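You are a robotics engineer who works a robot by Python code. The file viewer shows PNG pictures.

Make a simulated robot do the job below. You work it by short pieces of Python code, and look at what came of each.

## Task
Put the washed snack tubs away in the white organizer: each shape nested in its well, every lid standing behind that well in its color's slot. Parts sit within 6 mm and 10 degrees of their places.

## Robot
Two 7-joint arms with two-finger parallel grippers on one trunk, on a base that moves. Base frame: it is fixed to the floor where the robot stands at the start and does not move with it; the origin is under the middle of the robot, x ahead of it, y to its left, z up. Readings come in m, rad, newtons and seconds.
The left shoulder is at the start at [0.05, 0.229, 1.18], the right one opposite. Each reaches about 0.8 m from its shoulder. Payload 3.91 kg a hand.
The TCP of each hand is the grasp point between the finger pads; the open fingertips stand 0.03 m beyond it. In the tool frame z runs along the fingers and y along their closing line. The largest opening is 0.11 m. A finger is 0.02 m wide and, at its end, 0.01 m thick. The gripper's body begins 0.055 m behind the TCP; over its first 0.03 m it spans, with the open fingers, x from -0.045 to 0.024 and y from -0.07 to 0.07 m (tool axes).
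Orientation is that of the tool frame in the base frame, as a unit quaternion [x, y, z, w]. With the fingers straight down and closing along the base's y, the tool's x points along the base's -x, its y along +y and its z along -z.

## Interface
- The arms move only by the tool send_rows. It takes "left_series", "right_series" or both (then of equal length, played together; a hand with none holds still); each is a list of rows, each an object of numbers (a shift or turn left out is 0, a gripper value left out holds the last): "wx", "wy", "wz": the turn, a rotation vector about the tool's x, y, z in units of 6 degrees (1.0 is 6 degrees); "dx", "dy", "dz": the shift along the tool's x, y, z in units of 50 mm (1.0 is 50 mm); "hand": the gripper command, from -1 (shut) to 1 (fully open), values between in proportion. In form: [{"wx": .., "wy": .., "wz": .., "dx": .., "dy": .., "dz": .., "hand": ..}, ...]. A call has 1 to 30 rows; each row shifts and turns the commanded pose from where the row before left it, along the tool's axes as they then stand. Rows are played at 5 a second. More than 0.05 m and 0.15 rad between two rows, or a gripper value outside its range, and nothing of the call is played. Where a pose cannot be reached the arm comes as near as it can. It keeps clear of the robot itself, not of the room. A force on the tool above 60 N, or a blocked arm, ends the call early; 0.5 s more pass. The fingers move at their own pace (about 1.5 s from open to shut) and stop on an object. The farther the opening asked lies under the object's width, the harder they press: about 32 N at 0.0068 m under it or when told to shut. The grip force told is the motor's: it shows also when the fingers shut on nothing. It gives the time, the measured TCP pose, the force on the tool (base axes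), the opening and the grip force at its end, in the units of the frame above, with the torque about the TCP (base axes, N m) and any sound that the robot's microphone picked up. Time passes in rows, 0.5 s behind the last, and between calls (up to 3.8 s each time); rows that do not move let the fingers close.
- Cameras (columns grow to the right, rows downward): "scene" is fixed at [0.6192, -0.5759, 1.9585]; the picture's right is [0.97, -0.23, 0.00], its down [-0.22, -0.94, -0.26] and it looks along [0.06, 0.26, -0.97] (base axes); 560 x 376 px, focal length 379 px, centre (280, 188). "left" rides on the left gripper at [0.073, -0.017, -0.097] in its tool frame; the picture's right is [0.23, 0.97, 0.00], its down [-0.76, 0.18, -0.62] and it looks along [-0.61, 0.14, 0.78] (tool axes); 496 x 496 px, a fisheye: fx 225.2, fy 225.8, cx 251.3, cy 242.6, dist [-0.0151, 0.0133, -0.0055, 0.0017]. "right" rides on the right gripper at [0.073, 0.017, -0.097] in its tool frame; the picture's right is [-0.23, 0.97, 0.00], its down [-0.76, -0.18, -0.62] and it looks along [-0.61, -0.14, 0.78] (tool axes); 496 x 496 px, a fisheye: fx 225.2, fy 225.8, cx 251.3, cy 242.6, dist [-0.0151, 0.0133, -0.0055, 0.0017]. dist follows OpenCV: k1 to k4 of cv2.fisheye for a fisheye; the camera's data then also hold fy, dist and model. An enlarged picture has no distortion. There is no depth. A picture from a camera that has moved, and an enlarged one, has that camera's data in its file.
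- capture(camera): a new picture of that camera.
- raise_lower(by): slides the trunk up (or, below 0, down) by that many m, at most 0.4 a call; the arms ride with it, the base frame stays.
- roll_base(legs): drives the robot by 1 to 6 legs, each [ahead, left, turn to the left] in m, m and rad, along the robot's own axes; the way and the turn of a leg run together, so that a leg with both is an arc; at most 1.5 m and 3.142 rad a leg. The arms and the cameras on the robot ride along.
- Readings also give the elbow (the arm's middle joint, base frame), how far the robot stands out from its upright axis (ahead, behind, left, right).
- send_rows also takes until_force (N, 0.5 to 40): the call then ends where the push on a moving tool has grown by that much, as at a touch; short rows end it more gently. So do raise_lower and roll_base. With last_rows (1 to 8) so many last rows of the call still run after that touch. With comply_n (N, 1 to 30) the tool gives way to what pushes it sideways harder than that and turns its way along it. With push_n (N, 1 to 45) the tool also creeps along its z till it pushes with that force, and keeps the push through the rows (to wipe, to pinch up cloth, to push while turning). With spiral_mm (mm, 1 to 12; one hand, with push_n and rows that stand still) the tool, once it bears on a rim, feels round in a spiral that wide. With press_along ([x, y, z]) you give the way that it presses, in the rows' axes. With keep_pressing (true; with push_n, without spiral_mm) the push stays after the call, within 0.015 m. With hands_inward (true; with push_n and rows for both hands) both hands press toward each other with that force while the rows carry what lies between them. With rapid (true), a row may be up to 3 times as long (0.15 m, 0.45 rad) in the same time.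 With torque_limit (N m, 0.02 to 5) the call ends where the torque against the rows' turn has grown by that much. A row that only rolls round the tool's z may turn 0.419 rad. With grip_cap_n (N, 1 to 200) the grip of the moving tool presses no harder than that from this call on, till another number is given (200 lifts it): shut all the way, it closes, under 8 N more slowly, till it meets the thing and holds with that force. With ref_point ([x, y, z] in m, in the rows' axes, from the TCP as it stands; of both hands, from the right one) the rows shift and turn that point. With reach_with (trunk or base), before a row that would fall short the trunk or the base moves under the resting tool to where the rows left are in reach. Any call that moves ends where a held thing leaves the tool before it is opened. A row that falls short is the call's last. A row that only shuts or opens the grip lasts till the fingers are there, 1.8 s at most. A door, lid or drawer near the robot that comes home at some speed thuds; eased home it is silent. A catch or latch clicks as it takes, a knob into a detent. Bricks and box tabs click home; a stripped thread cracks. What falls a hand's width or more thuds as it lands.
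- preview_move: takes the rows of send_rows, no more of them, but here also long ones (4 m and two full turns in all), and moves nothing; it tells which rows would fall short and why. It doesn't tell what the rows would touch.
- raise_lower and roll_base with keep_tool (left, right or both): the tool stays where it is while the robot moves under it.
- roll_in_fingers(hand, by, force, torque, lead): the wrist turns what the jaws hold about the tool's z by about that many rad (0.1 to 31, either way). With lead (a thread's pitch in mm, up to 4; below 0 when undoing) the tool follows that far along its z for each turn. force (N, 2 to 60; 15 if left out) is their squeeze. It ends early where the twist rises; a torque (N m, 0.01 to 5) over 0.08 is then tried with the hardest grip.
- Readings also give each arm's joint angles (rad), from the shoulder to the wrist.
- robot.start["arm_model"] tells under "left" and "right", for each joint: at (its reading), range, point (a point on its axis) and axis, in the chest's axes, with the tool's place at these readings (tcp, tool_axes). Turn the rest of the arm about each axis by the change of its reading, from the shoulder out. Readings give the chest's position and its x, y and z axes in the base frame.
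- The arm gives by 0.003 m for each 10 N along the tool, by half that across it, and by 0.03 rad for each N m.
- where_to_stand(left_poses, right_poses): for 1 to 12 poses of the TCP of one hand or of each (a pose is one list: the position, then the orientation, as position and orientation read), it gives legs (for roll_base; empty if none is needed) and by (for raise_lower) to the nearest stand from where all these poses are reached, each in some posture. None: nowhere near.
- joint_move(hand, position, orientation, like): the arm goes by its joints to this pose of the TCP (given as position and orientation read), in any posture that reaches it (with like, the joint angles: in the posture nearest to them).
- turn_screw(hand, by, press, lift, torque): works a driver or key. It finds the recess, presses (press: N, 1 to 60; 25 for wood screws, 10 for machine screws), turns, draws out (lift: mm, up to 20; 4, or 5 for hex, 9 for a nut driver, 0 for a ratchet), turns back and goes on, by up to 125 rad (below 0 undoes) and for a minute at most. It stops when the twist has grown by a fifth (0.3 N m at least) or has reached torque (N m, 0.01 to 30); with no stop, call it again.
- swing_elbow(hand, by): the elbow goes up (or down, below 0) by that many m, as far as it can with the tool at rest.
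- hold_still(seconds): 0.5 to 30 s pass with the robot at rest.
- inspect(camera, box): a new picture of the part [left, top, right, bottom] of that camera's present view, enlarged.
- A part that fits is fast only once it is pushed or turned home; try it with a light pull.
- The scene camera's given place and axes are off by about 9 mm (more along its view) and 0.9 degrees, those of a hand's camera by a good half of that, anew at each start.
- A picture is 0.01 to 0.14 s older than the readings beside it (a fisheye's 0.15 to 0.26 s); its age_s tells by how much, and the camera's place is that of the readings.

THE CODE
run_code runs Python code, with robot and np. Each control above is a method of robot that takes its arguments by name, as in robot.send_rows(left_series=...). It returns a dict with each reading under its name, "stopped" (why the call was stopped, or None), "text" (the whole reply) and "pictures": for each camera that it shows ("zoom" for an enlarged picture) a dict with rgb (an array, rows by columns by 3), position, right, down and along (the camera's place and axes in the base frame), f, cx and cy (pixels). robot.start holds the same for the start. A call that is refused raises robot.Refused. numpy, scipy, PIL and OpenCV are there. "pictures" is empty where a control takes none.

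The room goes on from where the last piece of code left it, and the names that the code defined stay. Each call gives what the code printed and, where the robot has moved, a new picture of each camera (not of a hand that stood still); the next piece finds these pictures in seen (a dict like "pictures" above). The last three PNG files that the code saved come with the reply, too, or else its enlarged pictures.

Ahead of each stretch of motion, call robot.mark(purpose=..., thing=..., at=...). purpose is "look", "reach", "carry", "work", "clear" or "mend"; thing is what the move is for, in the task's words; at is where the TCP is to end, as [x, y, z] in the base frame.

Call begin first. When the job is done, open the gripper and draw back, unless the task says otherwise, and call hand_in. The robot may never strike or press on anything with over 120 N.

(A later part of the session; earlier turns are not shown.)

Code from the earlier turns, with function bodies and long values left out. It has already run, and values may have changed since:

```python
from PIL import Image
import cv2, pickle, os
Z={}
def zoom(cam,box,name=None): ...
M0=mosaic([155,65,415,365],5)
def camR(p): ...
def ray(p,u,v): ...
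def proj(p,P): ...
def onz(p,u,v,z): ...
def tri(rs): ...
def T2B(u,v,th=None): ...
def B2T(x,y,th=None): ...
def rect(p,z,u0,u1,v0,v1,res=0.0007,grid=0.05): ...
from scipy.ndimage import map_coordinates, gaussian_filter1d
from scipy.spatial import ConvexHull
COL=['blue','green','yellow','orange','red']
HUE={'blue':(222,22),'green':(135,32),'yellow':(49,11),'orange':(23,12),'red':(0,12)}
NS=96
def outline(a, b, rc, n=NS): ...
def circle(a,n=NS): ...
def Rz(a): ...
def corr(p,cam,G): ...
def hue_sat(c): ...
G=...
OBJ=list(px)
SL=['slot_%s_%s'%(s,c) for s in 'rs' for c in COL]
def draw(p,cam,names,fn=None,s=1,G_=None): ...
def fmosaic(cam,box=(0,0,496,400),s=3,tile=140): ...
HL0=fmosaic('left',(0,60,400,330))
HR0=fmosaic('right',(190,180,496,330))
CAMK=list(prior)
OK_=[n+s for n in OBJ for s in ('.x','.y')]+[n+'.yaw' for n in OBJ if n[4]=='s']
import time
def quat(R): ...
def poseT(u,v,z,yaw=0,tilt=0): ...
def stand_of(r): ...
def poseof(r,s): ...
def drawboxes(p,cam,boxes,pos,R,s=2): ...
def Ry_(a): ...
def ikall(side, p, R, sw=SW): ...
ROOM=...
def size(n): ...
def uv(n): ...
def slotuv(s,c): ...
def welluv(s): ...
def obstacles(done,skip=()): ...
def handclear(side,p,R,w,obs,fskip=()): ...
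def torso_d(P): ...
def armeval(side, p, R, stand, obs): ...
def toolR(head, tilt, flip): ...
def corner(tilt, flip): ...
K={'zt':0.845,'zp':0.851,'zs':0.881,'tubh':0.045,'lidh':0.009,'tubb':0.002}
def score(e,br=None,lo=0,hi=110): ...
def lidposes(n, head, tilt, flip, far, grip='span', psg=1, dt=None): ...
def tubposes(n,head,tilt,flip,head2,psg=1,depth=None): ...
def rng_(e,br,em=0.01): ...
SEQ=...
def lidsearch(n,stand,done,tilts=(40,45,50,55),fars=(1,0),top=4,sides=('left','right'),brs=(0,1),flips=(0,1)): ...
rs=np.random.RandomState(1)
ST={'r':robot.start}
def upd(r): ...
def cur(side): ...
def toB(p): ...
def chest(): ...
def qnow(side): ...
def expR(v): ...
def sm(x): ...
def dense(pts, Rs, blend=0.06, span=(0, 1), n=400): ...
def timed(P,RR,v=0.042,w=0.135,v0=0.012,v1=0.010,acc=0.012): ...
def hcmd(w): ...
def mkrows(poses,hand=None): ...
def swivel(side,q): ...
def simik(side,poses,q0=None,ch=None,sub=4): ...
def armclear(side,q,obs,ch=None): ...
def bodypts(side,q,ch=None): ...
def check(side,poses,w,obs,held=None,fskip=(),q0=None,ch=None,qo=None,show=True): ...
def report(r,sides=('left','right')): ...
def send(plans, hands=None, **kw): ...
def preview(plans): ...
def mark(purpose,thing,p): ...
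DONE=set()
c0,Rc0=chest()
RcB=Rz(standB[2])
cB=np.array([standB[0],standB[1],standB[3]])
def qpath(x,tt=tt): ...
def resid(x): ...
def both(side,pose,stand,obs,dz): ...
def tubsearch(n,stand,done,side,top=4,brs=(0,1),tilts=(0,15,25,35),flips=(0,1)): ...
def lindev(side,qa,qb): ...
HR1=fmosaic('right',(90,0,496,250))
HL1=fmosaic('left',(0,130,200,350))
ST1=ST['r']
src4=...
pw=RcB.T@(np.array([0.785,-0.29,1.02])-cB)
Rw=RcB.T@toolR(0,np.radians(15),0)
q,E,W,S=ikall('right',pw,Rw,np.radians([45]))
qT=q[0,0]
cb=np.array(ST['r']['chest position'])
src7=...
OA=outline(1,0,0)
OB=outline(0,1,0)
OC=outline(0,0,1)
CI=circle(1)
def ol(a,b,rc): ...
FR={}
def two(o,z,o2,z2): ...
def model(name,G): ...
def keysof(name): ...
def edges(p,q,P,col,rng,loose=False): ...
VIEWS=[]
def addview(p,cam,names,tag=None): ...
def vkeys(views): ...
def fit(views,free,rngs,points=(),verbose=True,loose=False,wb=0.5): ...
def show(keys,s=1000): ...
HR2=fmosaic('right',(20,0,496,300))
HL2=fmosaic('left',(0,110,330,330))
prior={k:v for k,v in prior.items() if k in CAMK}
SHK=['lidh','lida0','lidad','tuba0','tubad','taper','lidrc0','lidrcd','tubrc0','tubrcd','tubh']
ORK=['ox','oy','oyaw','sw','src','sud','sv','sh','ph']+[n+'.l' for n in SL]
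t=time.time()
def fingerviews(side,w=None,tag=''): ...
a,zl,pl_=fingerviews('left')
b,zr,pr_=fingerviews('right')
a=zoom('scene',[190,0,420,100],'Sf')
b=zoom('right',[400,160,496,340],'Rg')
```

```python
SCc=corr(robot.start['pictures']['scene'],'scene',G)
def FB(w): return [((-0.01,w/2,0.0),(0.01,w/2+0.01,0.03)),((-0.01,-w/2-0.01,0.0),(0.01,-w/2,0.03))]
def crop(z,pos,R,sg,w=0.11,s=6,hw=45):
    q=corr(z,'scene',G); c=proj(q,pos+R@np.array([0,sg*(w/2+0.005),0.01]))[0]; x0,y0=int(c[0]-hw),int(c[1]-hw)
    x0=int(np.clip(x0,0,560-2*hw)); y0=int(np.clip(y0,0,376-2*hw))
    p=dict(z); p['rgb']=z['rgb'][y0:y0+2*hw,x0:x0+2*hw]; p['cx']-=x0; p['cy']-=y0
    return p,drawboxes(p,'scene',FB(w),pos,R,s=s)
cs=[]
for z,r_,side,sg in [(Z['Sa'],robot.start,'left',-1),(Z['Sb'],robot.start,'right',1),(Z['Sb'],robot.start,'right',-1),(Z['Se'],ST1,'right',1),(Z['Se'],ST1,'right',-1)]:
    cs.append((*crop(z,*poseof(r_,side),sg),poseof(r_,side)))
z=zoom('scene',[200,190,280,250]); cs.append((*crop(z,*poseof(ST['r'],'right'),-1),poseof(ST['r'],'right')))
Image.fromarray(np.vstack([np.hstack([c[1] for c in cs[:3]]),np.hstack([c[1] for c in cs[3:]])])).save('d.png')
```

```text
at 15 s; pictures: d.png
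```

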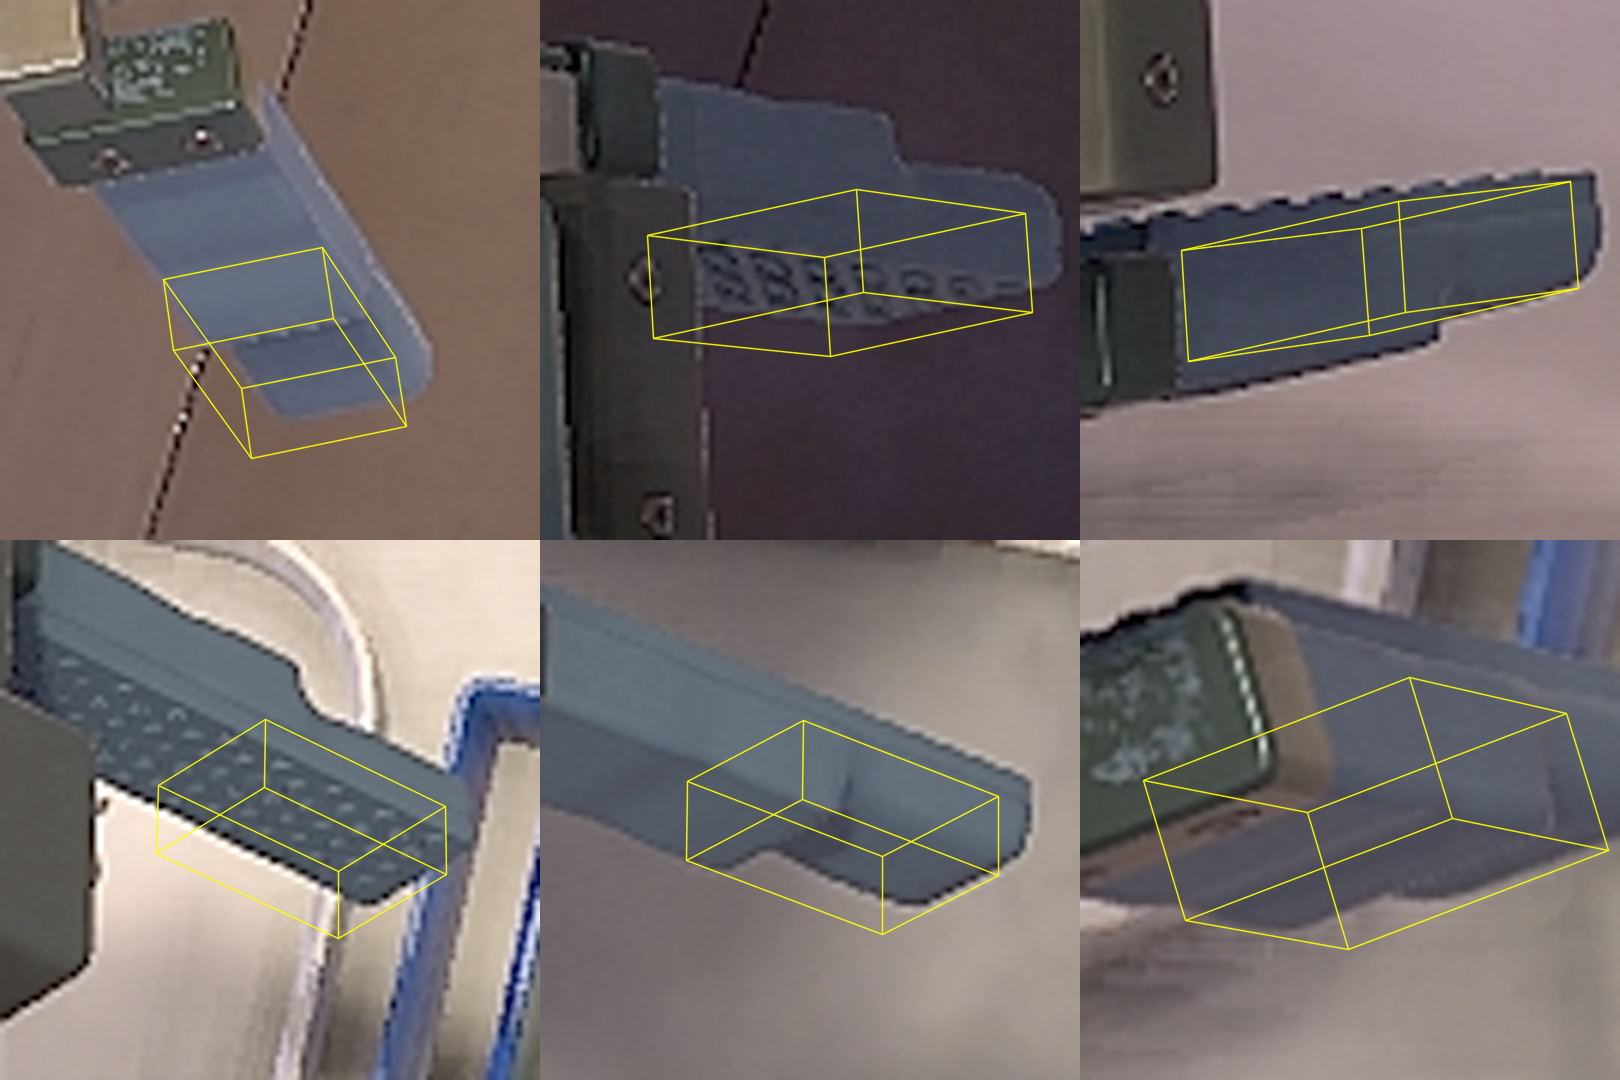

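```python
G.update(fx0=0.,fz=0.03,fw=0.0095,fy0=0.); prior.update(fx0=(0,0.0012),fz=(0.03,0.001),fw=(0.01,0.001),fy0=(0,0.0005))
FK_=['fx0','fz','fw','fy0']
def tipf(pose,sx,sg,w=0.11):
    pos,R=pose
    return lambda g: pos+R@np.array([g['fx0']+sx*g['fw'],sg*(w/2+g['fy0']),g['fz']])
def campose(z,side):
    # tool pose consistent with the camera data of the picture
    return None
PTS=[]
for z,cam,pose,sg,pts_ in [(zl[0],'left',pl_,-1,[(561,301),(560,470)]),(zl[1],'left',pl_,1,[(1040-744,229),(951-744,388)]),(zr[0],'right',pr_,-1,[(489,920-744),(575,1078-744)]),(zr[1],'right',pr_,1,[(978-744,994-744),(975-744,1180-744)])]:
    for sx,(u,v) in zip((1,-1),pts_): PTS.append((z,cam,tipf(pose,sx,sg),FK_,u/1.5,v/1.5,0.15))
for c,sx,sg,(u,v) in [(cs[0],-1,-1,(431,347)),(cs[1],-1,1,(521,284)),(cs[2],-1,-1,(514,172)),(cs[3],1,1,(368,368)),(cs[4],-1,-1,(492,240))]:
    PTS.append((c[0],'scene',tipf(c[2],sx,sg),FK_,u/6,v/6,0.3))
for k in vkeys(VIEWS):
    prior[k]=(0,0.0006 if '.t' in k else 0.002)
fit(VIEWS,OK_+ORK+SHK+CAMK+['zt']+vkeys(VIEWS)+FK_,[4,3],PTS)
show(SHK+['zt']);show(ORK);show(CAMK+FK_);show(vkeys(VIEWS))
print([ (proj(corr(p,cam,G),f(G))[0]-[u,v]).round(1).tolist() for p,cam,f,ks,u,v,w in PTS])
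S_={}
for i in range(14):
    h=np.radians(rs.choice([-6.7,8.3])); c=np.array([0.274,0.117]); ps=[]; d=rs.uniform(0.52,0.56)
    for sg in (1,-1):
        S=c+Rz(h)[:2,:2]@[0.05,sg*0.229]; a=rs.uniform(0.6,1.1) if sg==1 else rs.uniform(0.4,0.7); ps.append(S+d*np.array([np.cos(a),np.sin(a)]))
    r=robot.where_to_stand(left_poses=[poseT(*ps[0],1.08)],right_poses=[poseT(*ps[1],1.08)])
    s=stand_of(r); k=None if s is None else (tuple(float(x) for x in s[0].round(3)),float(s[1]),s[2]); S_[k]=S_.get(k,0)+1
print(S_)
```

```text
v0(s) n1750 0.42px; v1(l) n728 0.40px; v2(r) n217 0.16px; v3(r) n841 0.41px; v4(l) n241 0.72px; v5(r) n1100 0.36px; v6(l) n277 0.27px; 
lidh=8.64(0.14) lida0=30.51(0.07) lidad=6.10(0.03) tuba0=27.57(0.10) tubad=6.07(0.03) taper=1.54(0.13) lidrc0=16.49(0.46) lidrcd=3.23(0.16) tubrc0=13.36(0.56) tubrcd=2.95(0.23) tubh=44.89(0.16) zt=851.37(1.06)
ox=583.78(1.05) oy=-287.06(0.49) oyaw=-400.00(1.95) sw=9.15(0.16) src=4.91(0.43) sud=27.28(0.08) sv=62.20(0.13) sh=34.68(0.24) ph=7.29(0.36) slot_r_blue.l=34.76(0.32) slot_r_green.l=38.71(0.41) slot_r_yellow.l=44.81(0.38) slot_r_orange.l=48.24(0.25) slot_r_red.l=51.30(0.32) slot_s_blue.l=35.52(0.20) slot_s_green.l=41.28(0.26) slot_s_yellow.l=48.15(0.22) slot_s_orange.l=54.22(0.26) slot_s_red.l=60.17(0.22)
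scene.t0=2.70(1.90) scene.r0=-1.46(1.27) scene.t1=-4.71(1.56) scene.r1=-10.75(1.59) scene.t2=-5.04(1.39) scene.r2=-11.95(1.54) left.t0=-1.48(0.45) left.r0=-0.15(1.46) left.t1=-1.22(1.19) left.r1=-1.90(1.51) left.t2=-3.26(1.01) left.r2=2.72(1.67) right.t0=-2.45(0.47) right.r0=-3.90(1.27) right.t1=0.95(0.96) right.r1=2.25(1.56) right.t2=-1.78(0.92) right.r2=-8.43(1.36) fx0=-0.75(0.94) fz=30.05(0.85) fw=10.10(0.65) fy0=-0.00(0.34)
v1.t0=-0.13(0.47) v1.r0=-0.83(1.26) v1.t1=0.12(0.43) v1.r1=0.85(1.34) v1.t2=0.48(0.47) v1.r2=-0.92(1.24) v2.t0=0.29(0.52) v2.r0=-0.19(1.39) v2.t1=0.35(0.52) v2.r1=0.76(1.43) v2.t2=-0.13(0.54) v2.r2=0.69(1.30) v3.t0=-0.70(0.47) v3.r0=1.70(1.30) v3.t1=-0.36(0.43) v3.r1=3.39(1.26) v3.t2=0.04(0.48) v3.r2=-0.75(1.28) v4.t0=0.19(0.50) v4.r0=0.61(1.41) v4.t1=0.37(0.51) v4.r1=-1.00(1.45) v4.t2=-0.41(0.51) v4.r2=0.74(1.29) v5.t0=0.35(0.43) v5.r0=-1.65(1.18) v5.t1=-0.11(0.41) v5.r1=-5.22(1.26) v5.t2=-0.01(0.43) v5.r2=0.27(1.22) v6.t0=-0.16(0.49) v6.r0=0.62(1.32) v6.t1=-0.38(0.47) v6.r1=0.19(1.37) v6.t2=0.02(0.48) v6.r2=-0.17(1.28)
[[-1.1, -21.7], [-0.0, -8.1], [-0.2, -20.2], [-2.8, -12.9], [-2.0, -11.1], [1.0, -1.8], [2.0, -13.0], [0.3, -7.8], [-4.4, -0.3], [-1.8, 2.8], [-0.4, -0.5], [-3.2, 2.5], [-3.3, -0.1]]
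{((0.204, 0.659), 8.3, 0.0): 4, ((0.204, 0.659), 23.4, -0.1): 4, ((0.304, 0.048), 8.3, 0.0): 3, None: 2, ((0.204, 0.659), -6.7, 0.0): 1}
at 15 s; pictures: scene
```

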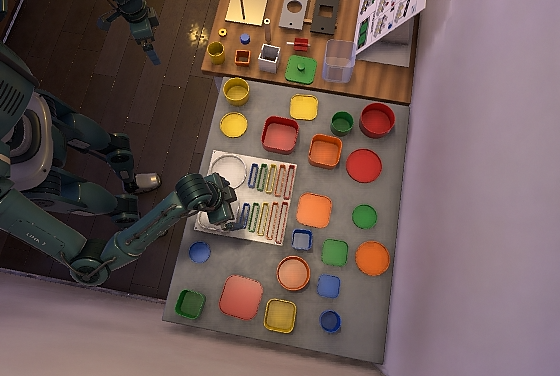

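```python
src7=src7.replace("def add(q,p,cam,P,dP,e,nrm,w):","def add(q,p,cam,P,dP,e,nrm,w,s0=1.0):").replace("sc=max(1.0,rng/3/(it+1))","sc=max(s0,rng/3/(it+1))").replace("np.eye(2),np.full(2,w))","np.eye(2),np.full(2,w),30.)").replace("VIEWS=[]\n","")
exec(src7); open('lib7.py','w').write(src7)
fit(VIEWS,OK_+ORK+SHK+CAMK+['zt']+vkeys(VIEWS)+FK_,[4,3],PTS)
show(SHK+['zt']);show(ORK);show(CAMK+FK_);show(vkeys(VIEWS))
print([ (proj(corr(p,cam,G),f(G))[0]-[u,v]).round(1).tolist() for p,cam,f,ks,u,v,w in PTS])
print(ST['r']['stands out'])
TH=G['oyaw']
def rectc(p,cam,z,*a,**k): return rect(corr(p,cam,G),z,*a,**k)
HLf=fmosaic('left',(40,0,300,200))
a=rectc(HLf,'left',0.0,0.3,0.65,0.2,0.5,0.0005); 
Image.fromarray((255*(a/255.)**0.7).astype(np.uint8)).save('d.png')
a=rectc(M0,'scene',0.0,0.15,0.45,-0.55,-0.35,0.0005,0.01); b=rectc(M0,'scene',G['zt'],0.9,1.2,-0.55,-0.35,0.0005,0.01); c=rectc(HR2,'right',G['zt'],0.9,1.2,-0.55,-0.35,0.0005,0.01); d=rectc(HR1,'right',G['zt'],0.9,1.2,-0.55,-0.35,0.0005,0.01)
Image.fromarray((255*(np.vstack([np.hstack([a[:400,:600],b[:400,:600]]),np.hstack([c[:400,:600],d[:400,:600]])])/255.)**0.7).astype(np.uint8)).save('d2.png')
```

```text
v0(s) n1744 0.43px; v1(l) n728 0.39px; v2(r) n217 0.17px; v3(r) n859 0.42px; v4(l) n255 0.68px; v5(r) n1093 0.36px; v6(l) n284 0.29px; 
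lidh=8.66(0.14) lida0=30.49(0.07) lidad=6.10(0.02) tuba0=27.50(0.10) tubad=6.07(0.03) taper=1.53(0.13) lidrc0=16.48(0.46) lidrcd=3.21(0.16) tubrc0=13.21(0.56) tubrcd=3.00(0.23) tubh=44.91(0.16) zt=851.39(0.94)
ox=582.59(0.89) oy=-286.99(0.42) oyaw=-398.44(1.63) sw=9.17(0.16) src=4.96(0.43) sud=27.25(0.07) sv=62.13(0.12) sh=34.65(0.24) ph=7.41(0.35) slot_r_blue.l=34.76(0.32) slot_r_green.l=38.83(0.37) slot_r_yellow.l=44.79(0.43) slot_r_orange.l=48.19(0.25) slot_r_red.l=51.29(0.32) slot_s_blue.l=35.56(0.19) slot_s_green.l=41.35(0.24) slot_s_yellow.l=48.18(0.21) slot_s_orange.l=54.17(0.25) slot_s_red.l=60.09(0.22)
scene.t0=1.51(1.81) scene.r0=-1.82(1.25) scene.t1=-5.07(1.49) scene.r1=-10.88(1.55) scene.t2=-4.04(1.22) scene.r2=-13.46(1.16) left.t0=-1.79(0.39) left.r0=-0.14(1.45) left.t1=-2.71(0.86) left.r1=-1.44(1.35) left.t2=-3.74(0.84) left.r2=1.62(1.41) right.t0=-2.49(0.38) right.r0=-4.01(1.25) right.t1=0.48(0.80) right.r1=3.13(1.38) right.t2=-2.45(0.83) right.r2=-9.30(1.23) fx0=-1.43(0.85) fz=30.00(0.76) fw=9.57(0.21) fy0=0.30(0.27)
v1.t0=-0.12(0.44) v1.r0=-0.55(1.24) v1.t1=0.24(0.42) v1.r1=0.75(1.32) v1.t2=0.61(0.45) v1.r2=-0.66(1.22) v2.t0=0.38(0.51) v2.r0=-0.85(1.32) v2.t1=0.26(0.51) v2.r1=1.17(1.37) v2.t2=-0.30(0.53) v2.r2=0.24(1.27) v3.t0=-0.90(0.45) v3.r0=2.18(1.22) v3.t1=-0.45(0.42) v3.r1=3.08(1.25) v3.t2=0.25(0.46) v3.r2=-0.44(1.25) v4.t0=0.23(0.50) v4.r0=0.83(1.40) v4.t1=0.34(0.51) v4.r1=-1.35(1.43) v4.t2=-0.35(0.50) v4.r2=0.43(1.28) v5.t0=0.20(0.38) v5.r0=-1.67(1.16) v5.t1=-0.15(0.37) v5.r1=-5.04(1.23) v5.t2=-0.24(0.40) v5.r2=0.40(1.19) v6.t0=-0.19(0.48) v6.r0=0.46(1.32) v6.t1=-0.37(0.46) v6.r1=0.37(1.36) v6.t2=0.05(0.48) v6.r2=0.08(1.27)
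[[-0.1, -2.4], [0.7, 2.6], [-1.6, -0.6], [-0.7, -1.1], [0.8, 0.4], [-0.0, 2.4], [1.7, 0.3], [0.0, -3.0], [-2.5, -0.9], [-0.7, 1.4], [0.5, -0.6], [-0.7, 1.4], [-1.8, 0.3]]
[0.559, 0.295, 0.503, 0.492]
at 15 s; pictures: d.png, d2.png
```

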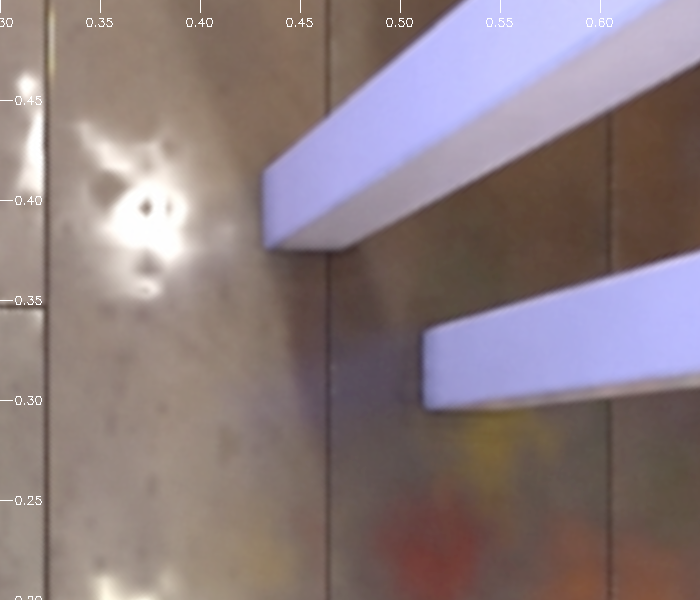

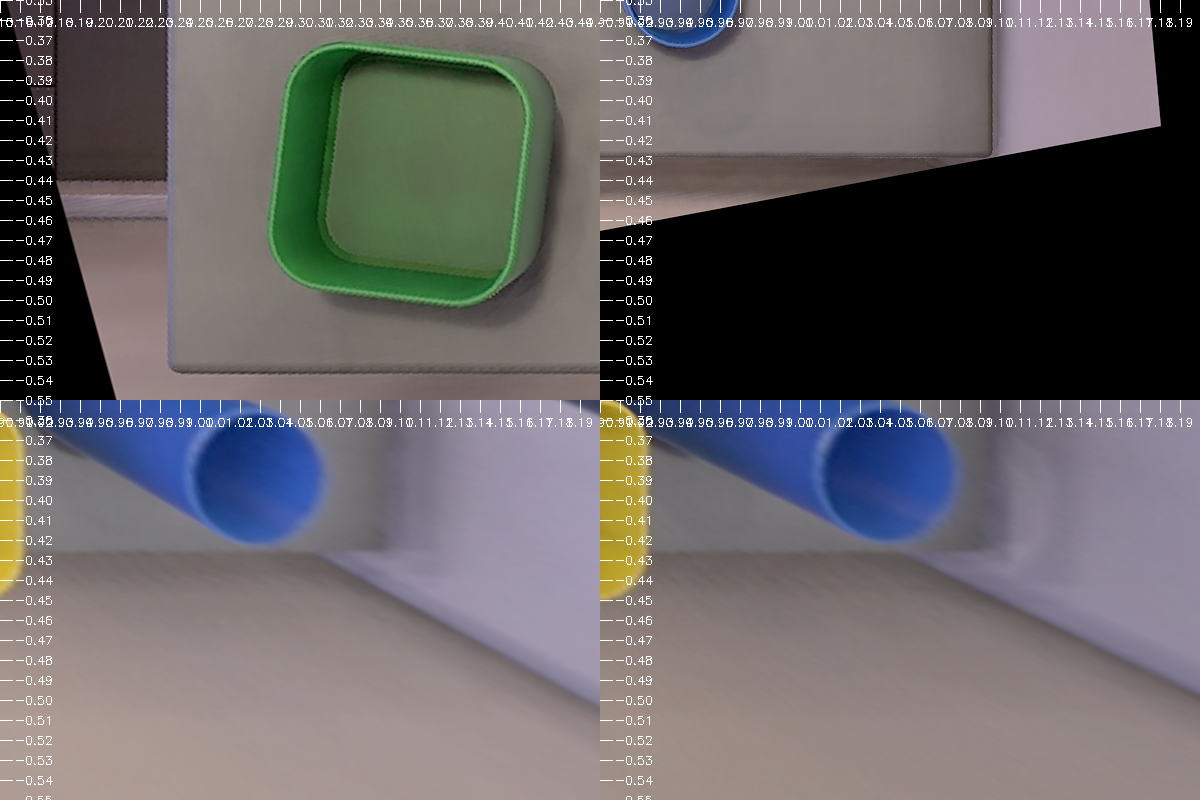

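```python
K.update(zt=G['zt'],zp=G['zt']+G['ph'],zs=G['zt']+G['sh'],lidh=0.009)
ROOM[:]=[('wallR',0.5,-0.952,0,2,0.5,0,0,3),('wallF',1.618,0,0,0.5,2,0,0,3),('table',0.788,-0.037,0,0.31,0.39,0,0.81,K['zt']),('side',0.75,0.87,0,0.35,0.5,0,0.8,0.85),
 ('stuff',0.68,0.69,0,0.26,0.305,0,0.8,0.94),('pole',0.62,0.53,0,0.015,0.015,0.015,0.8,1.0),('rod',0.52,0.62,0,0.015,0.015,0.015,0.8,1.15),('clearbox',0.85,0.44,0,0.055,0.06,0,0.8,0.98),('sheet',1.0,0.71,0,0.12,0.3,0,0.8,1.15)]
Sf=corr(Z['Sf'],'scene',G)
for nm,(u,v) in {'rod foot':(264,92),'pole foot':(380,192),'box':(712,385),'sheet':(800,285)}.items(): print(nm,B2T(*onz(Sf,u/2,v/2,0.855)[:2]))
for nm,(u,v),ft in [('pole',(376,102),(380,192)),('box top',(730,325),(712,398))]:
    F=onz(Sf,ft[0]/2,ft[1]/2,0.85); print(nm,tri([ray(Sf,u/2,v/2),(F,np.array([0,0,1.]))]))
for n in OBJ: print(n,uv(n),round(np.degrees(G[n+'.yaw']-TH),1) if n[4]=='s' else '',end=' | ')
for stand in [(0.255,0.112,np.radians(0),1.25),(0.275,0.088,np.radians(0),1.27),(0.275,0.088,np.radians(8),1.27)]:
    print('\n',stand); done=set()
    for n,side in SEQ:
        print(n)
        for o in tubsearch(n,stand,done,side,2,(1,) if side=='left' else (0,),tilts=(0,15,25,35,45)): print('   ',*o)
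        done.add(n)
```

```text
rod foot [0.5013 0.5774]
pole foot [0.5978 0.5115]
box [0.8467 0.4033]
sheet [0.8948 0.4901]
pole (array([0.7504, 0.2431, 0.9417]), [0.0004, 0.0004])
box top (array([0.9356, 0.0365, 0.9365]), [0.0002, 0.0002])
tub_r_yellow [0.5402 0.2875]  | lid_r_yellow [0.551  0.1825]  | lid_s_yellow [0.7588 0.2833] 5.3 | tub_s_red [0.7031 0.1657] -2.4 | tub_r_green [0.8842 0.2365]  | tub_r_red [0.9894 0.2683]  | tub_s_orange [0.8469 0.1369] -2.9 | lid_r_red [0.973  0.1221]  | lid_s_orange [ 0.8449 -0.0438] -1.8 | lid_r_green [ 0.9945 -0.0362]  | tub_s_blue [ 0.823  -0.1406] 2.6 | lid_s_green [ 0.9231 -0.1564] 1.3 | lid_r_orange [ 1.0327 -0.1519]  | tub_r_orange [ 0.8151 -0.2366]  | lid_s_blue [ 0.9206 -0.2526] 0.3 | tub_r_blue [ 0.9348 -0.3422]  | tub_s_yellow [ 0.8001 -0.3527] -0.5 | lid_s_red [ 0.6828 -0.3267] -6.0 | tub_s_green [ 0.5526 -0.3685] -7.0 | lid_r_blue [ 0.5388 -0.2264]  | 
 (0.255, 0.112, np.float64(0.0), 1.25)
tub_s_red
    49.8 left tilt 0 flip 0 1 -2 0 br 1 (55, 135) (45, 100) 93 79 0.087 0.017
    49.8 left tilt 0 flip 0 -1 178 180 br 1 (55, 135) (45, 100) 93 79 0.097 0.017
tub_s_orange
    42.2 left tilt 15 flip 1 1 -93 -90 br 1 (10, 135) (45, 100) 41 81 0.063 0.027
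    37.2 left tilt 25 flip 1 1 -93 -90 br 1 (0, 135) (25, 120) 44 89 0.051 0.027
tub_s_yellow
    5.0 right tilt 0 flip 0 1 0 0 br 0 (25, 130) (65, 120) 52 130 0.029 0.013
    5.0 right tilt 0 flip 0 1 -90 -90 br 0 (25, 130) (65, 100) 52 130 0.047 0.028
tub_r_red
    26.5 left tilt 35 flip 1 -1 -30 -90 br 1 (10, 135) (50, 125) 39 119 0.026 0.017
    24.5 left tilt 35 flip 1 -1 -30 -60 br 1 (10, 135) (65, 125) 39 120 0.026 0.017
tub_r_orange
    27.5 right tilt 35 flip 0 1 90 90 br 0 (25, 125) (25, 120) 37 127 0.044 0.027
    27.5 right tilt 35 flip 1 1 90 90 br 0 (25, 125) (25, 115) 37 127 0.044 0.027
tub_r_yellow
    37.5 left tilt 25 flip 0 1 -120 -120 br 1 (50, 115) (30, 145) 124 102 0.018 0.034
    37.5 left tilt 25 flip 1 1 -120 -120 br 1 (50, 115) (30, 145) 124 102 0.024 0.034
tub_s_green
    2.8 right tilt 35 flip 0 1 -7 90 br 0 (5, 75) (35, 65) 124 123 0.017 0.027
    2.8 right tilt 45 flip 0 1 -7 90 br 0 (10, 75) (30, 65) 123 119 0.018 0.028
tub_r_green
    50.0 left tilt 0 flip 0 1 -180 -180 br 1 (25, 135) (60, 135) 23 98 0.073 0.036
    50.0 left tilt 0 flip 0 1 -150 -150 br 1 (25, 135) (60, 135) 23 98 0.071 0.036
tub_s_blue
    12.2 right tilt 35 flip 0 1 93 90 br 0 (20, 125) (35, 65) 49 124 0.076 0.011
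    12.2 right tilt 35 flip 1 1 93 90 br 0 (20, 125) (35, 65) 49 124 0.076 0.011
tub_r_blue
    18.5 right tilt 35 flip 0 1 0 90 br 0 (-60, 130) (25, 120) 41 127 0.04 0.028
    18.5 right tilt 45 flip 0 1 0 90 br 0 (-60, 130) (15, 75) 51 125 0.04 0.028

 (0.275, 0.088, np.float64(0.0), 1.27)
tub_s_red
    49.8 left tilt 0 flip 0 1 -2 0 br 1 (55, 130) (45, 110) 98 86 0.087 0.017
    49.8 left tilt 0 flip 0 -1 178 180 br 1 (55, 130) (45, 110) 98 86 0.097 0.017
tub_s_orange
    42.2 left tilt 15 flip 1 1 -93 -90 br 1 (10, 135) (25, 110) 52 88 0.063 0.027
    37.2 left tilt 25 flip 1 1 -93 -90 br 1 (0, 135) (10, 125) 53 95 0.051 0.027
tub_s_yellow
    5.0 right tilt 0 flip 0 1 0 0 br 0 (35, 75) (65, 70) 61 132 0.029 0.013
    5.0 right tilt 0 flip 0 1 -90 -90 br 0 (35, 75) (65, 70) 61 132 0.047 0.028
tub_r_red
    37.5 left tilt 25 flip 1 -1 -30 -30 br 1 (15, 135) (60, 115) 32 112 0.038 0.021
    34.5 left tilt 25 flip 1 -1 -30 -60 br 1 (15, 135) (45, 130) 32 119 0.038 0.021
tub_r_orange
    29.5 right tilt 35 flip 0 1 60 90 br 0 (0, 60) (15, 80) 73 127 0.06 0.033
    29.5 right tilt 35 flip 1 1 60 90 br 0 (0, 60) (15, 80) 73 127 0.06 0.033
tub_r_yellow
    42.5 left tilt 15 flip 0 1 -120 -120 br 1 (55, 110) (40, 145) 130 107 0.037 0.034
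    42.5 left tilt 15 flip 1 1 -120 -120 br 1 (55, 110) (40, 145) 130 107 0.037 0.034
tub_s_green
    -2.2 right tilt 15 flip 0 1 -7 90 br 0 (40, 65) (45, 60) 122 132 0.013 0.026
    -2.2 right tilt 45 flip 0 1 -7 90 br 0 (20, 75) (30, 60) 125 121 0.018 0.028
tub_r_green
    50.0 left tilt 0 flip 0 1 -180 -180 br 1 (25, 135) (60, 140) 39 104 0.073 0.036
    50.0 left tilt 0 flip 0 1 -150 -150 br 1 (25, 135) (60, 140) 39 104 0.071 0.036
tub_s_blue
    4.7 right tilt 0 flip 0 1 3 0 br 0 (40, 130) (65, 70) 70 132 0.091 0.027
    4.7 right tilt 0 flip 0 1 93 90 br 0 (40, 130) (65, 70) 70 132 0.086 0.011
tub_r_blue
    23.5 right tilt 35 flip 0 1 0 90 br 0 (-60, 130) (20, 75) 52 128 0.04 0.028
    20.5 right tilt 35 flip 0 1 -30 90 br 0 (-60, 130) (20, 75) 54 128 0.061 0.034

 (0.275, 0.088, np.float64(0.13962634015954636), 1.27)
tub_s_red
    37.3 left tilt 25 flip 1 -1 -92 -90 br 1 (40, 130) (20, 95) 101 94 0.061 0.021
    32.3 left tilt 35 flip 1 -1 -92 -90 br 1 (40, 130) (15, 110) 100 98 0.048 0.021
tub_s_orange
    37.2 left tilt 25 flip 1 1 -93 -90 br 1 (0, 135) (25, 105) 34 89 0.051 0.027
    32.2 left tilt 35 flip 1 1 -93 -90 br 1 (-10, 135) (10, 120) 31 93 0.039 0.027
tub_s_yellow
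    3.5 right tilt 45 flip 0 1 0 90 br 0 (-60, 60) (30, 65) 98 125 0.03 0.013
    -1.5 right tilt 35 flip 0 1 0 90 br 0 (-60, 55) (35, 60) 96 131 0.03 0.013
tub_r_red
    26.5 left tilt 35 flip 1 -1 -30 -90 br 1 (10, 135) (45, 120) 24 117 0.026 0.017
    23.5 left tilt 35 flip 1 -1 -30 -120 br 1 (10, 135) (40, 130) 24 107 0.026 0.017
tub_r_orange
    24.5 right tilt 45 flip 0 1 60 90 br 0 (0, 60) (10, 65) 77 130 0.035 0.032
    24.5 right tilt 45 flip 1 1 60 90 br 0 (0, 60) (10, 65) 77 130 0.035 0.032
tub_r_yellow
    50.0 left tilt 0 flip 0 1 -180 -180 br 1 (60, 120) (55, 125) 129 98 0.043 0.027
    50.0 left tilt 0 flip 0 1 -150 -150 br 1 (60, 120) (55, 125) 129 98 0.041 0.028
tub_s_green
    2.8 right tilt 45 flip 0 1 -7 90 br 0 (35, 70) (30, 65) 125 126 0.018 0.028
    -2.2 right tilt 35 flip 0 1 -7 90 br 0 (20, 70) (35, 60) 127 131 0.017 0.027
tub_r_green
    42.5 left tilt 15 flip 0 1 -60 -60 br 1 (15, 135) (35, 135) 36 109 0.039 0.034
    42.5 left tilt 15 flip 0 1 0 0 br 1 (30, 135) (60, 115) 49 105 0.073 0.034
tub_s_blue
    12.2 right tilt 45 flip 0 1 93 90 br 0 (20, 120) (30, 65) 61 126 0.058 0.011
    12.2 right tilt 45 flip 1 1 93 90 br 0 (20, 120) (30, 65) 61 126 0.069 0.011
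tub_r_blue
    18.5 right tilt 45 flip 0 1 0 90 br 0 (-60, 70) (10, 65) 68 131 0.04 0.028
    15.5 right tilt 45 flip 0 1 -30 90 br 0 (-60, 125) (10, 65) 71 131 0.058 0.034
at 15 s; pictures: none, as the robot has not moved
```

```python
F=np.r_[T2B(0.5013,0.5774),0.855]
P,e=tri([ray(corr(Z['Rf'],'right',G),474,115),(F,np.array([0,0,1.]))]); print('rod top',P,e)
def basenow():
    x,y,h=ST['r']['robot x, y, heading']; return np.r_[B2T(x,y),h-TH]
def legto(u,v,h):
    b=basenow(); D=Rz(-b[2])[:2,:2]@(np.array([u,v])-b[:2]); t=h-b[2]
    V=np.eye(2) if abs(t)<1e-4 else np.array([[np.sin(t)/t,-(1-np.cos(t))/t],[(1-np.cos(t))/t,np.sin(t)/t]])
    return [*np.linalg.solve(V,D).round(4).tolist(),round(float(t),4)]
if P[2]<1.15:
    leg=legto(0.19,0.10,np.radians(-3)); print(leg)
    mark('reach','the snack tubs (step up to the table)',[0.66,0.26,1.048])
    report(robot.roll_base(legs=[leg])); print(basenow(),np.degrees(basenow()[2]))
```

```text
rod top [0.6918 0.3332 1.0078] [0.0073, 0.0073]
[0.2077, 0.0677, -0.4518]
t 17.2 stopped: None chest [0.1918 0.1013 1.2704] []
  left p [0.6023 0.2493 1.0485] F [-0.2, 0.4, -0.1] open 0.11 grip 0.0 q [ 1.524  0.824 -1.62   2.028 -1.641  1.511 -1.869] sw 91 elbow [0.4892 0.5275 1.2585]
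  right p [ 0.7003 -0.2655  1.0161] F [0.7, -0.2, 0.6] open 0.1101 grip 0.0 q [ 0.658  0.693 -0.37   1.616  0.803 -1.745  0.22 ] sw 44 elbow [ 0.38   -0.3323  1.0897]
[ 0.1902  0.1005 -0.0586] -3.355002227012971
at 17 s; pictures: scene, right, left
```

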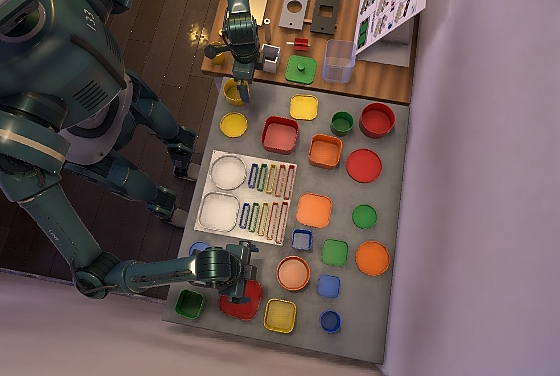

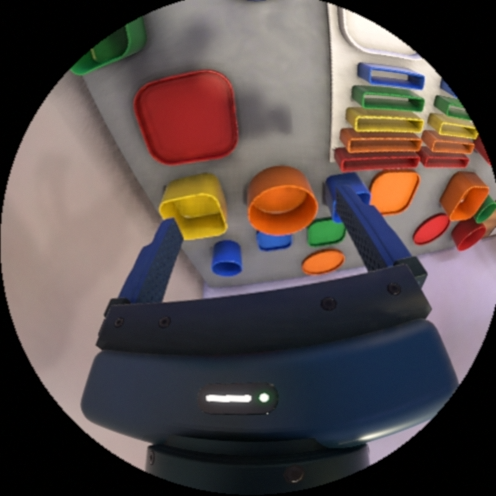

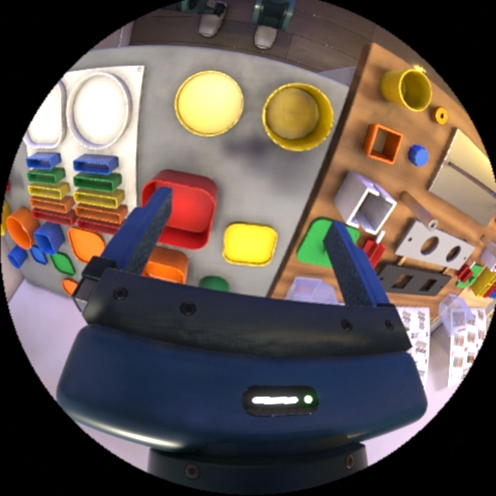

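```python
ROOM[5]=('pole',0.598,0.511,0,0.015,0.015,0.015,0.8,0.95); ROOM[6]=('rod',0.501,0.577,0,0.012,0.012,0.012,0.8,1.03); ROOM[7]=('clearbox',0.847,0.44,0,0.05,0.055,0,0.8,0.945)
addview(fmosaic('right',(60,0,496,300)),'right',OBJ+SL); addview(fmosaic('left',(0,50,350,310)),'left',OBJ+SL)
mark('reach','the snack tubs (step up to the table)',[0.668,0.26,1.048])
report(robot.roll_base(legs=[legto(0.255,0.111,basenow()[2])])); print(basenow(),np.degrees(basenow()[2]))
addview(fmosaic('right',(60,0,496,300)),'right',OBJ+SL); addview(fmosaic('left',(0,20,350,310)),'left',OBJ+SL)
def fitall(rngs=(6,3),extra=()):
    fit(VIEWS,OK_+ORK+SHK+CAMK+['zt']+vkeys(VIEWS)+FK_+list(extra),rngs,PTS)
for k in vkeys(VIEWS): prior[k]=(0,0.0006 if '.t' in k else 0.002)
fitall((10,5,3))
show(SHK+['zt']);show(ORK[:9]);show(CAMK+FK_)
for v in VIEWS[1:]: print(v[0]['view'],v[1],np.array([G[k] for k in vkeys([v])])[[0,2,4,1,3,5]].round(4)*1000)
draw(VIEWS[-1][0],'left',OBJ+SL,'d.png');
```

```text
t 18.5 stopped: None chest [0.2565 0.1119 1.2683] []
  left p [0.6661 0.2594 1.0471] F [0.5, -0.1, -0.8] open 0.11 grip 0.2 q [ 1.524  0.824 -1.62   2.028 -1.641  1.511 -1.869] sw 91 elbow [0.5591 0.5361 1.2569]
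  right p [ 0.7644 -0.254   1.0177] F [1.0, 0.4, -0.5] open 0.1101 grip 0.1 q [ 0.658  0.693 -0.368  1.616  0.803 -1.745  0.22 ] sw 44 elbow [ 0.4449 -0.3204  1.0885]
[ 0.2559  0.1125 -0.0536] -3.0685233294475593
v0(s) n1737 0.51px; v1(l) n731 0.38px; v2(r) n215 0.23px; v3(r) n856 0.42px; v4(l) n241 0.66px; v5(r) n1089 0.34px; v6(l) n282 0.24px; v7(r) n901 0.25px; v8(l) n804 0.34px; v9(r) n979 0.26px; v10(l) n1020 0.28px; 
lidh=8.57(0.11) lida0=30.67(0.06) lidad=6.07(0.02) tuba0=27.69(0.07) tubad=6.03(0.02) taper=1.58(0.08) lidrc0=16.07(0.36) lidrcd=3.30(0.12) tubrc0=12.50(0.42) tubrcd=3.33(0.16) tubh=44.81(0.12) zt=850.37(0.82)
ox=581.03(0.66) oy=-287.17(0.31) oyaw=-398.80(1.13) sw=9.26(0.08) src=4.67(0.26) sud=27.55(0.04) sv=62.16(0.08) sh=34.76(0.15) ph=7.25(0.22)
scene.t0=0.92(1.44) scene.r0=-2.14(1.01) scene.t1=-4.60(1.20) scene.r1=-10.83(1.19) scene.t2=-4.19(1.02) scene.r2=-12.83(0.92) left.t0=-1.49(0.33) left.r0=0.14(1.07) left.t1=-3.48(0.72) left.r1=-1.90(1.04) left.t2=-4.52(0.76) left.r2=2.92(1.12) right.t0=-2.87(0.32) right.r0=-4.03(0.96) right.t1=-0.35(0.67) right.r1=3.57(1.09) right.t2=-3.35(0.71) right.r2=-9.27(1.00) fx0=-0.44(0.68) fz=30.16(0.73) fw=9.60(0.21) fy0=0.42(0.27)
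v1 left [ 0.1  0.   0.1 -0.6  0.6  0.1]
v2 right [ 0.3  0.  -0.3 -1.6  2.1 -0.4]
v3 right [-0.8 -0.7  0.1  2.2  3.3 -1. ]
v4 left [ 0.2  0.6 -0.6  0.9 -0.9  1.7]
v5 right [ 0.6 -0.5 -0.8 -1.5 -4.6 -0.3]
v6 left [-0.1 -0.2 -0.2  0.9  0.1  0.7]
v7 right [-0.6  0.9  0.1  0.5 -0.1  1.7]
v8 left [ 0.2  0.   0.4 -0.2  1.9 -2.2]
v9 right [ 0.3 -0.1  0.7 -0.6 -1.2 -0. ]
v10 left [-0.7  0.   0.7  0.1 -1.8 -0.8]
at 18 s; pictures: scene, right, left, d.png
```

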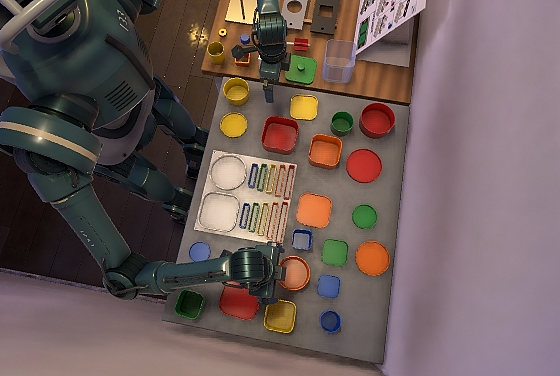

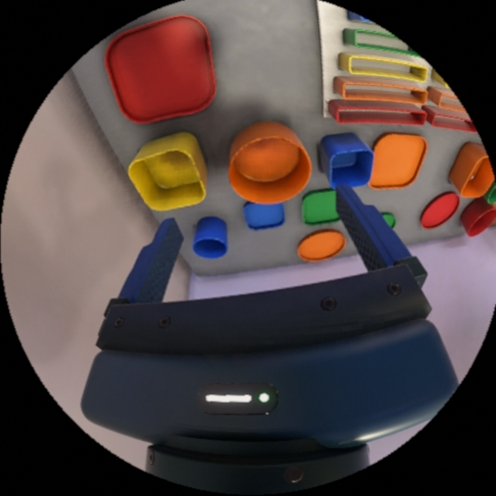

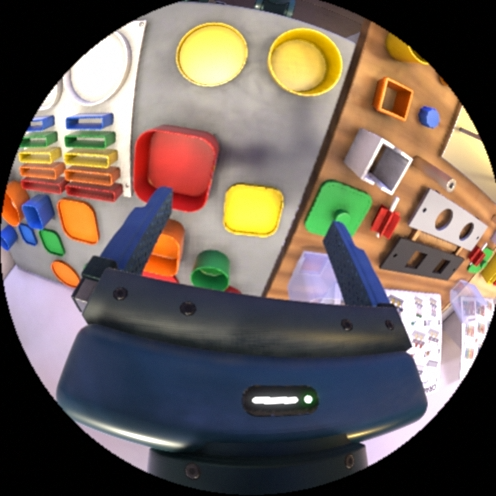

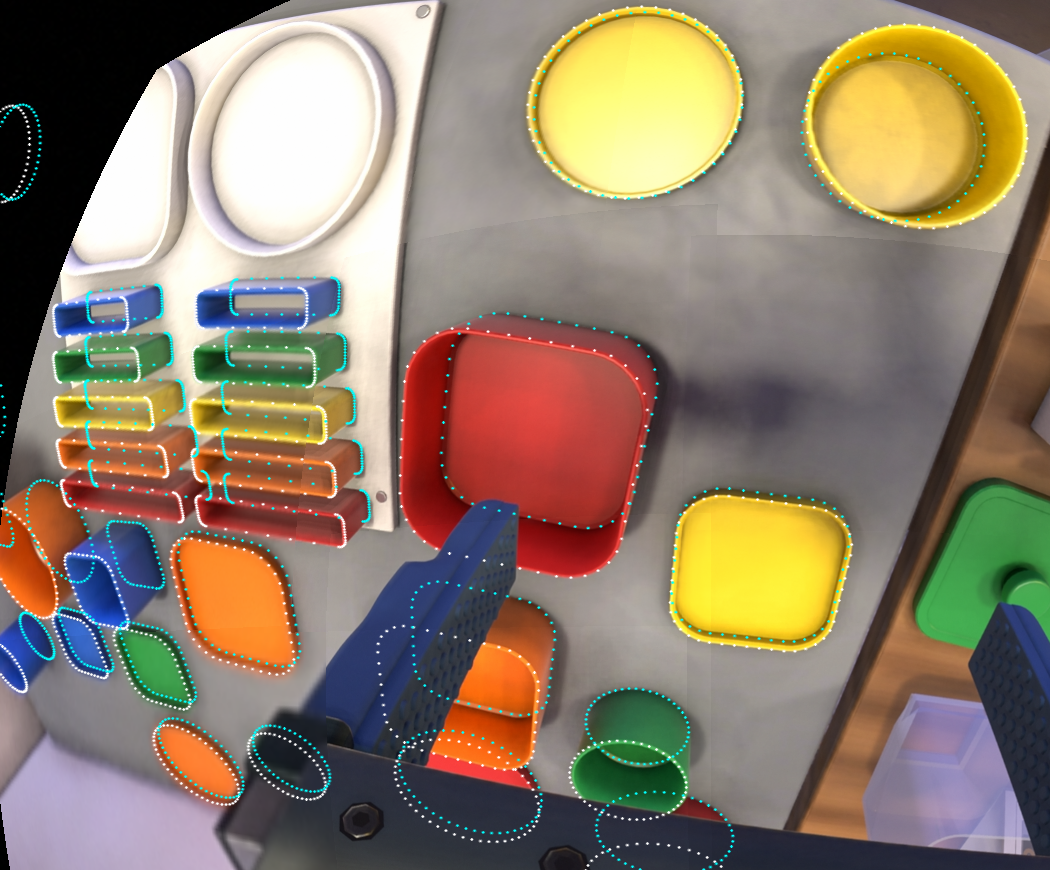

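```python
def syncK(): K.update(zt=G['zt'],zp=G['zt']+G['ph'],zs=G['zt']+G['sh']); ROOM[2]=ROOM[2][:-1]+(K['zt'],)
syncK()
def wellimg(p,cam,z,a=0.0565,wu=None):
    res=0.0003; u0,u1,v0,v1=0.495,0.665,-0.175,0.10
    im=rectc(p,cam,z,u0,u1,v0,v1,res,0).astype(np.float32); lo,hi=np.percentile(im[100:-100,100:400],[1,99.5]); im=np.clip((im-lo*0.8)/(hi-lo*0.8)*255,0,255).astype(np.uint8).copy()
    for s in 'rs':
        o=(CI*a if s=='r' else ol(a,a,0.030))+welluv(s)
        for x,y in o: cv2.circle(im,(int((x-u0)/res*16),int((v1-y)/res*16)),16,(255,0,0),-1,cv2.LINE_AA,4)
    return im
print(welluv('r'),welluv('s'))
Image.fromarray(np.hstack([wellimg(VIEWS[i][0],VIEWS[i][1],K['zp']+0.012) for i in (0,5,8)])).save('d.png')
```

```text
[0.5696 0.0229] [ 0.5696 -0.1014]
at 18 s; pictures: d.png
```

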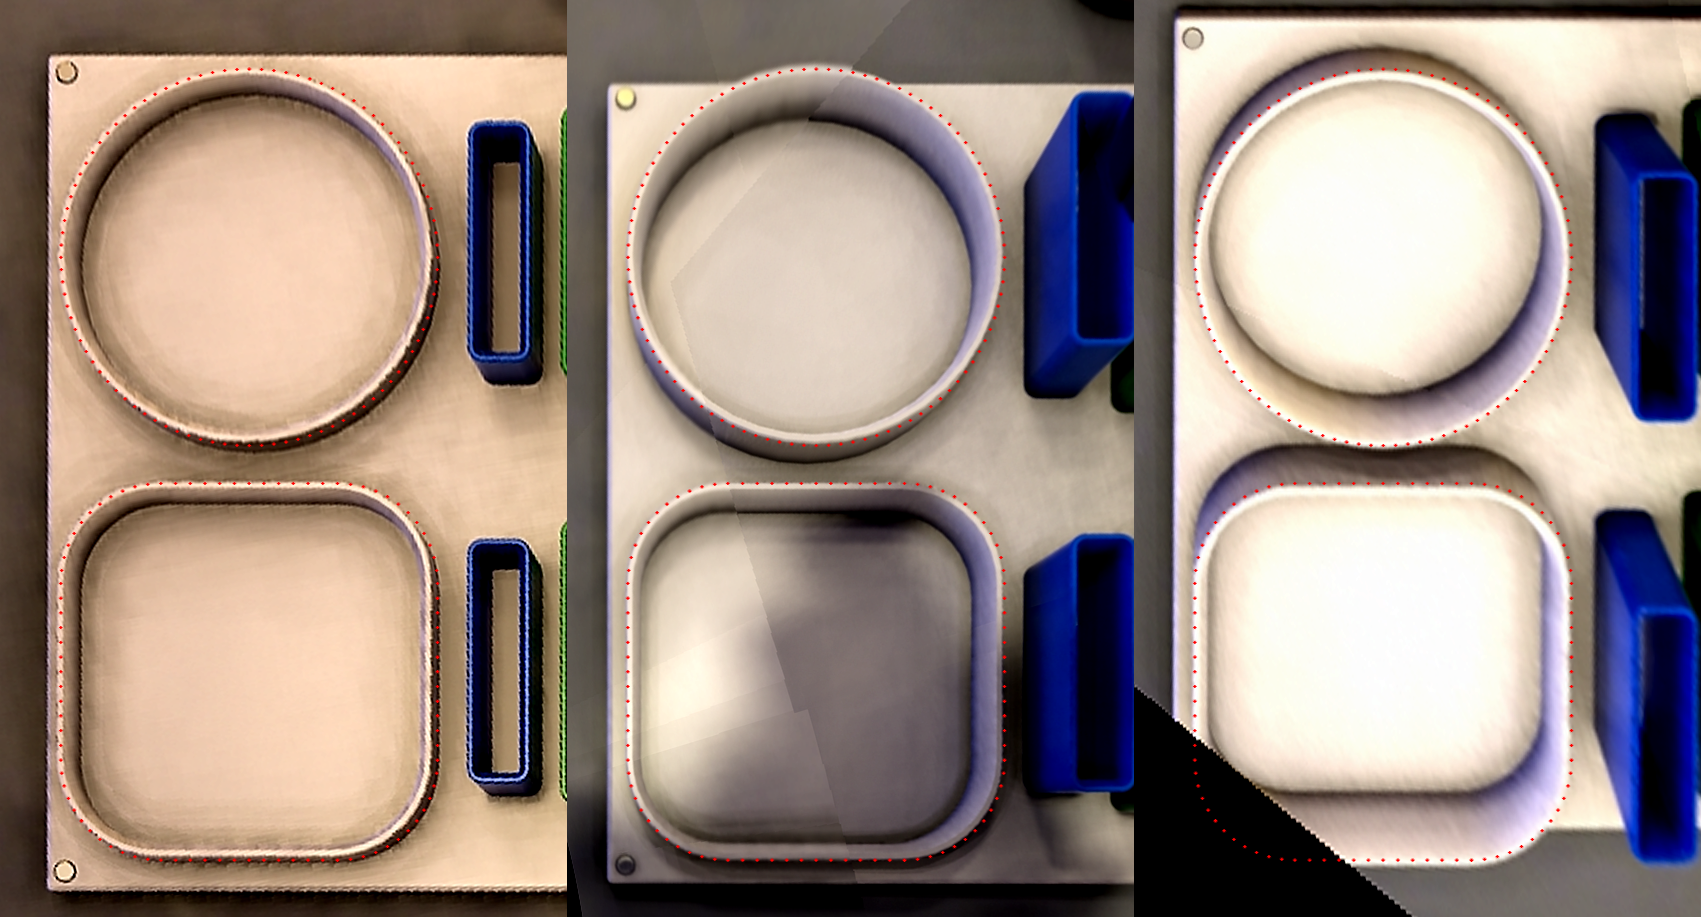

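```python
G['wu']=-0.0777
def standnow():
    c,Rc=chest(); return (c[0],c[1],np.arctan2(Rc[1,0],Rc[0,0]),c[2])
def still(poses,n): return poses+[poses[-1]]*n
n='tub_s_red'; side='left'
pk,pl,w=tubposes(n,G[n+'.yaw']-TH,0,0,0,1); print(pk[0],pl[0],w)
p,R=cur(side)
P=timed(*dense([p,pk[0]+[0,0,0.075],pk[0]],[R,pk[1]],blend=0.05,span=(0,0.6)),v=0.03,acc=0.008,v1=0.006)
check(side,P,w,obstacles(DONE,[n]))
mark('reach','red square tub',pk[0])
N=len(P)-1
r=send({side:still(P,2)},{side:{0:w,N+1:0.0}})
```

```text
[0.7047 0.2157 0.9014] [ 0.5692 -0.0508  0.9086] 0.022
left 9 rows | body 0.087 tub_s_orange@9 | fing 0.017 lid_s_yellow@9 | arm 0.140 rod@9 | torso 0.181 @9 | other 0.332 @7 | jm 0.485 q4@0 | err 0.000
   swivel [91, 91, 92, 93] 93 q_end [ 1.28  0.58 -1.75  1.66 -1.86  1.26 -1.98]
t 21.3 stopped: None chest [0.2562 0.1113 1.27  ] ["left joints allow a turn about the tool's z of: [1.047, -5.585]"]
  left p [0.7043 0.2138 0.9058] F [-1.1, 1.2, 4.0] open 0.0017 grip 32.0 q [ 1.274  0.579 -1.733  1.66  -1.854  1.271 -1.988] sw 92 elbow [0.5813 0.4749 1.191 ]
   off left [-0.4261 -1.8687  4.4314] mm [-0.49  0.15 -0.01] deg
at 21 s; pictures: scene, left
```

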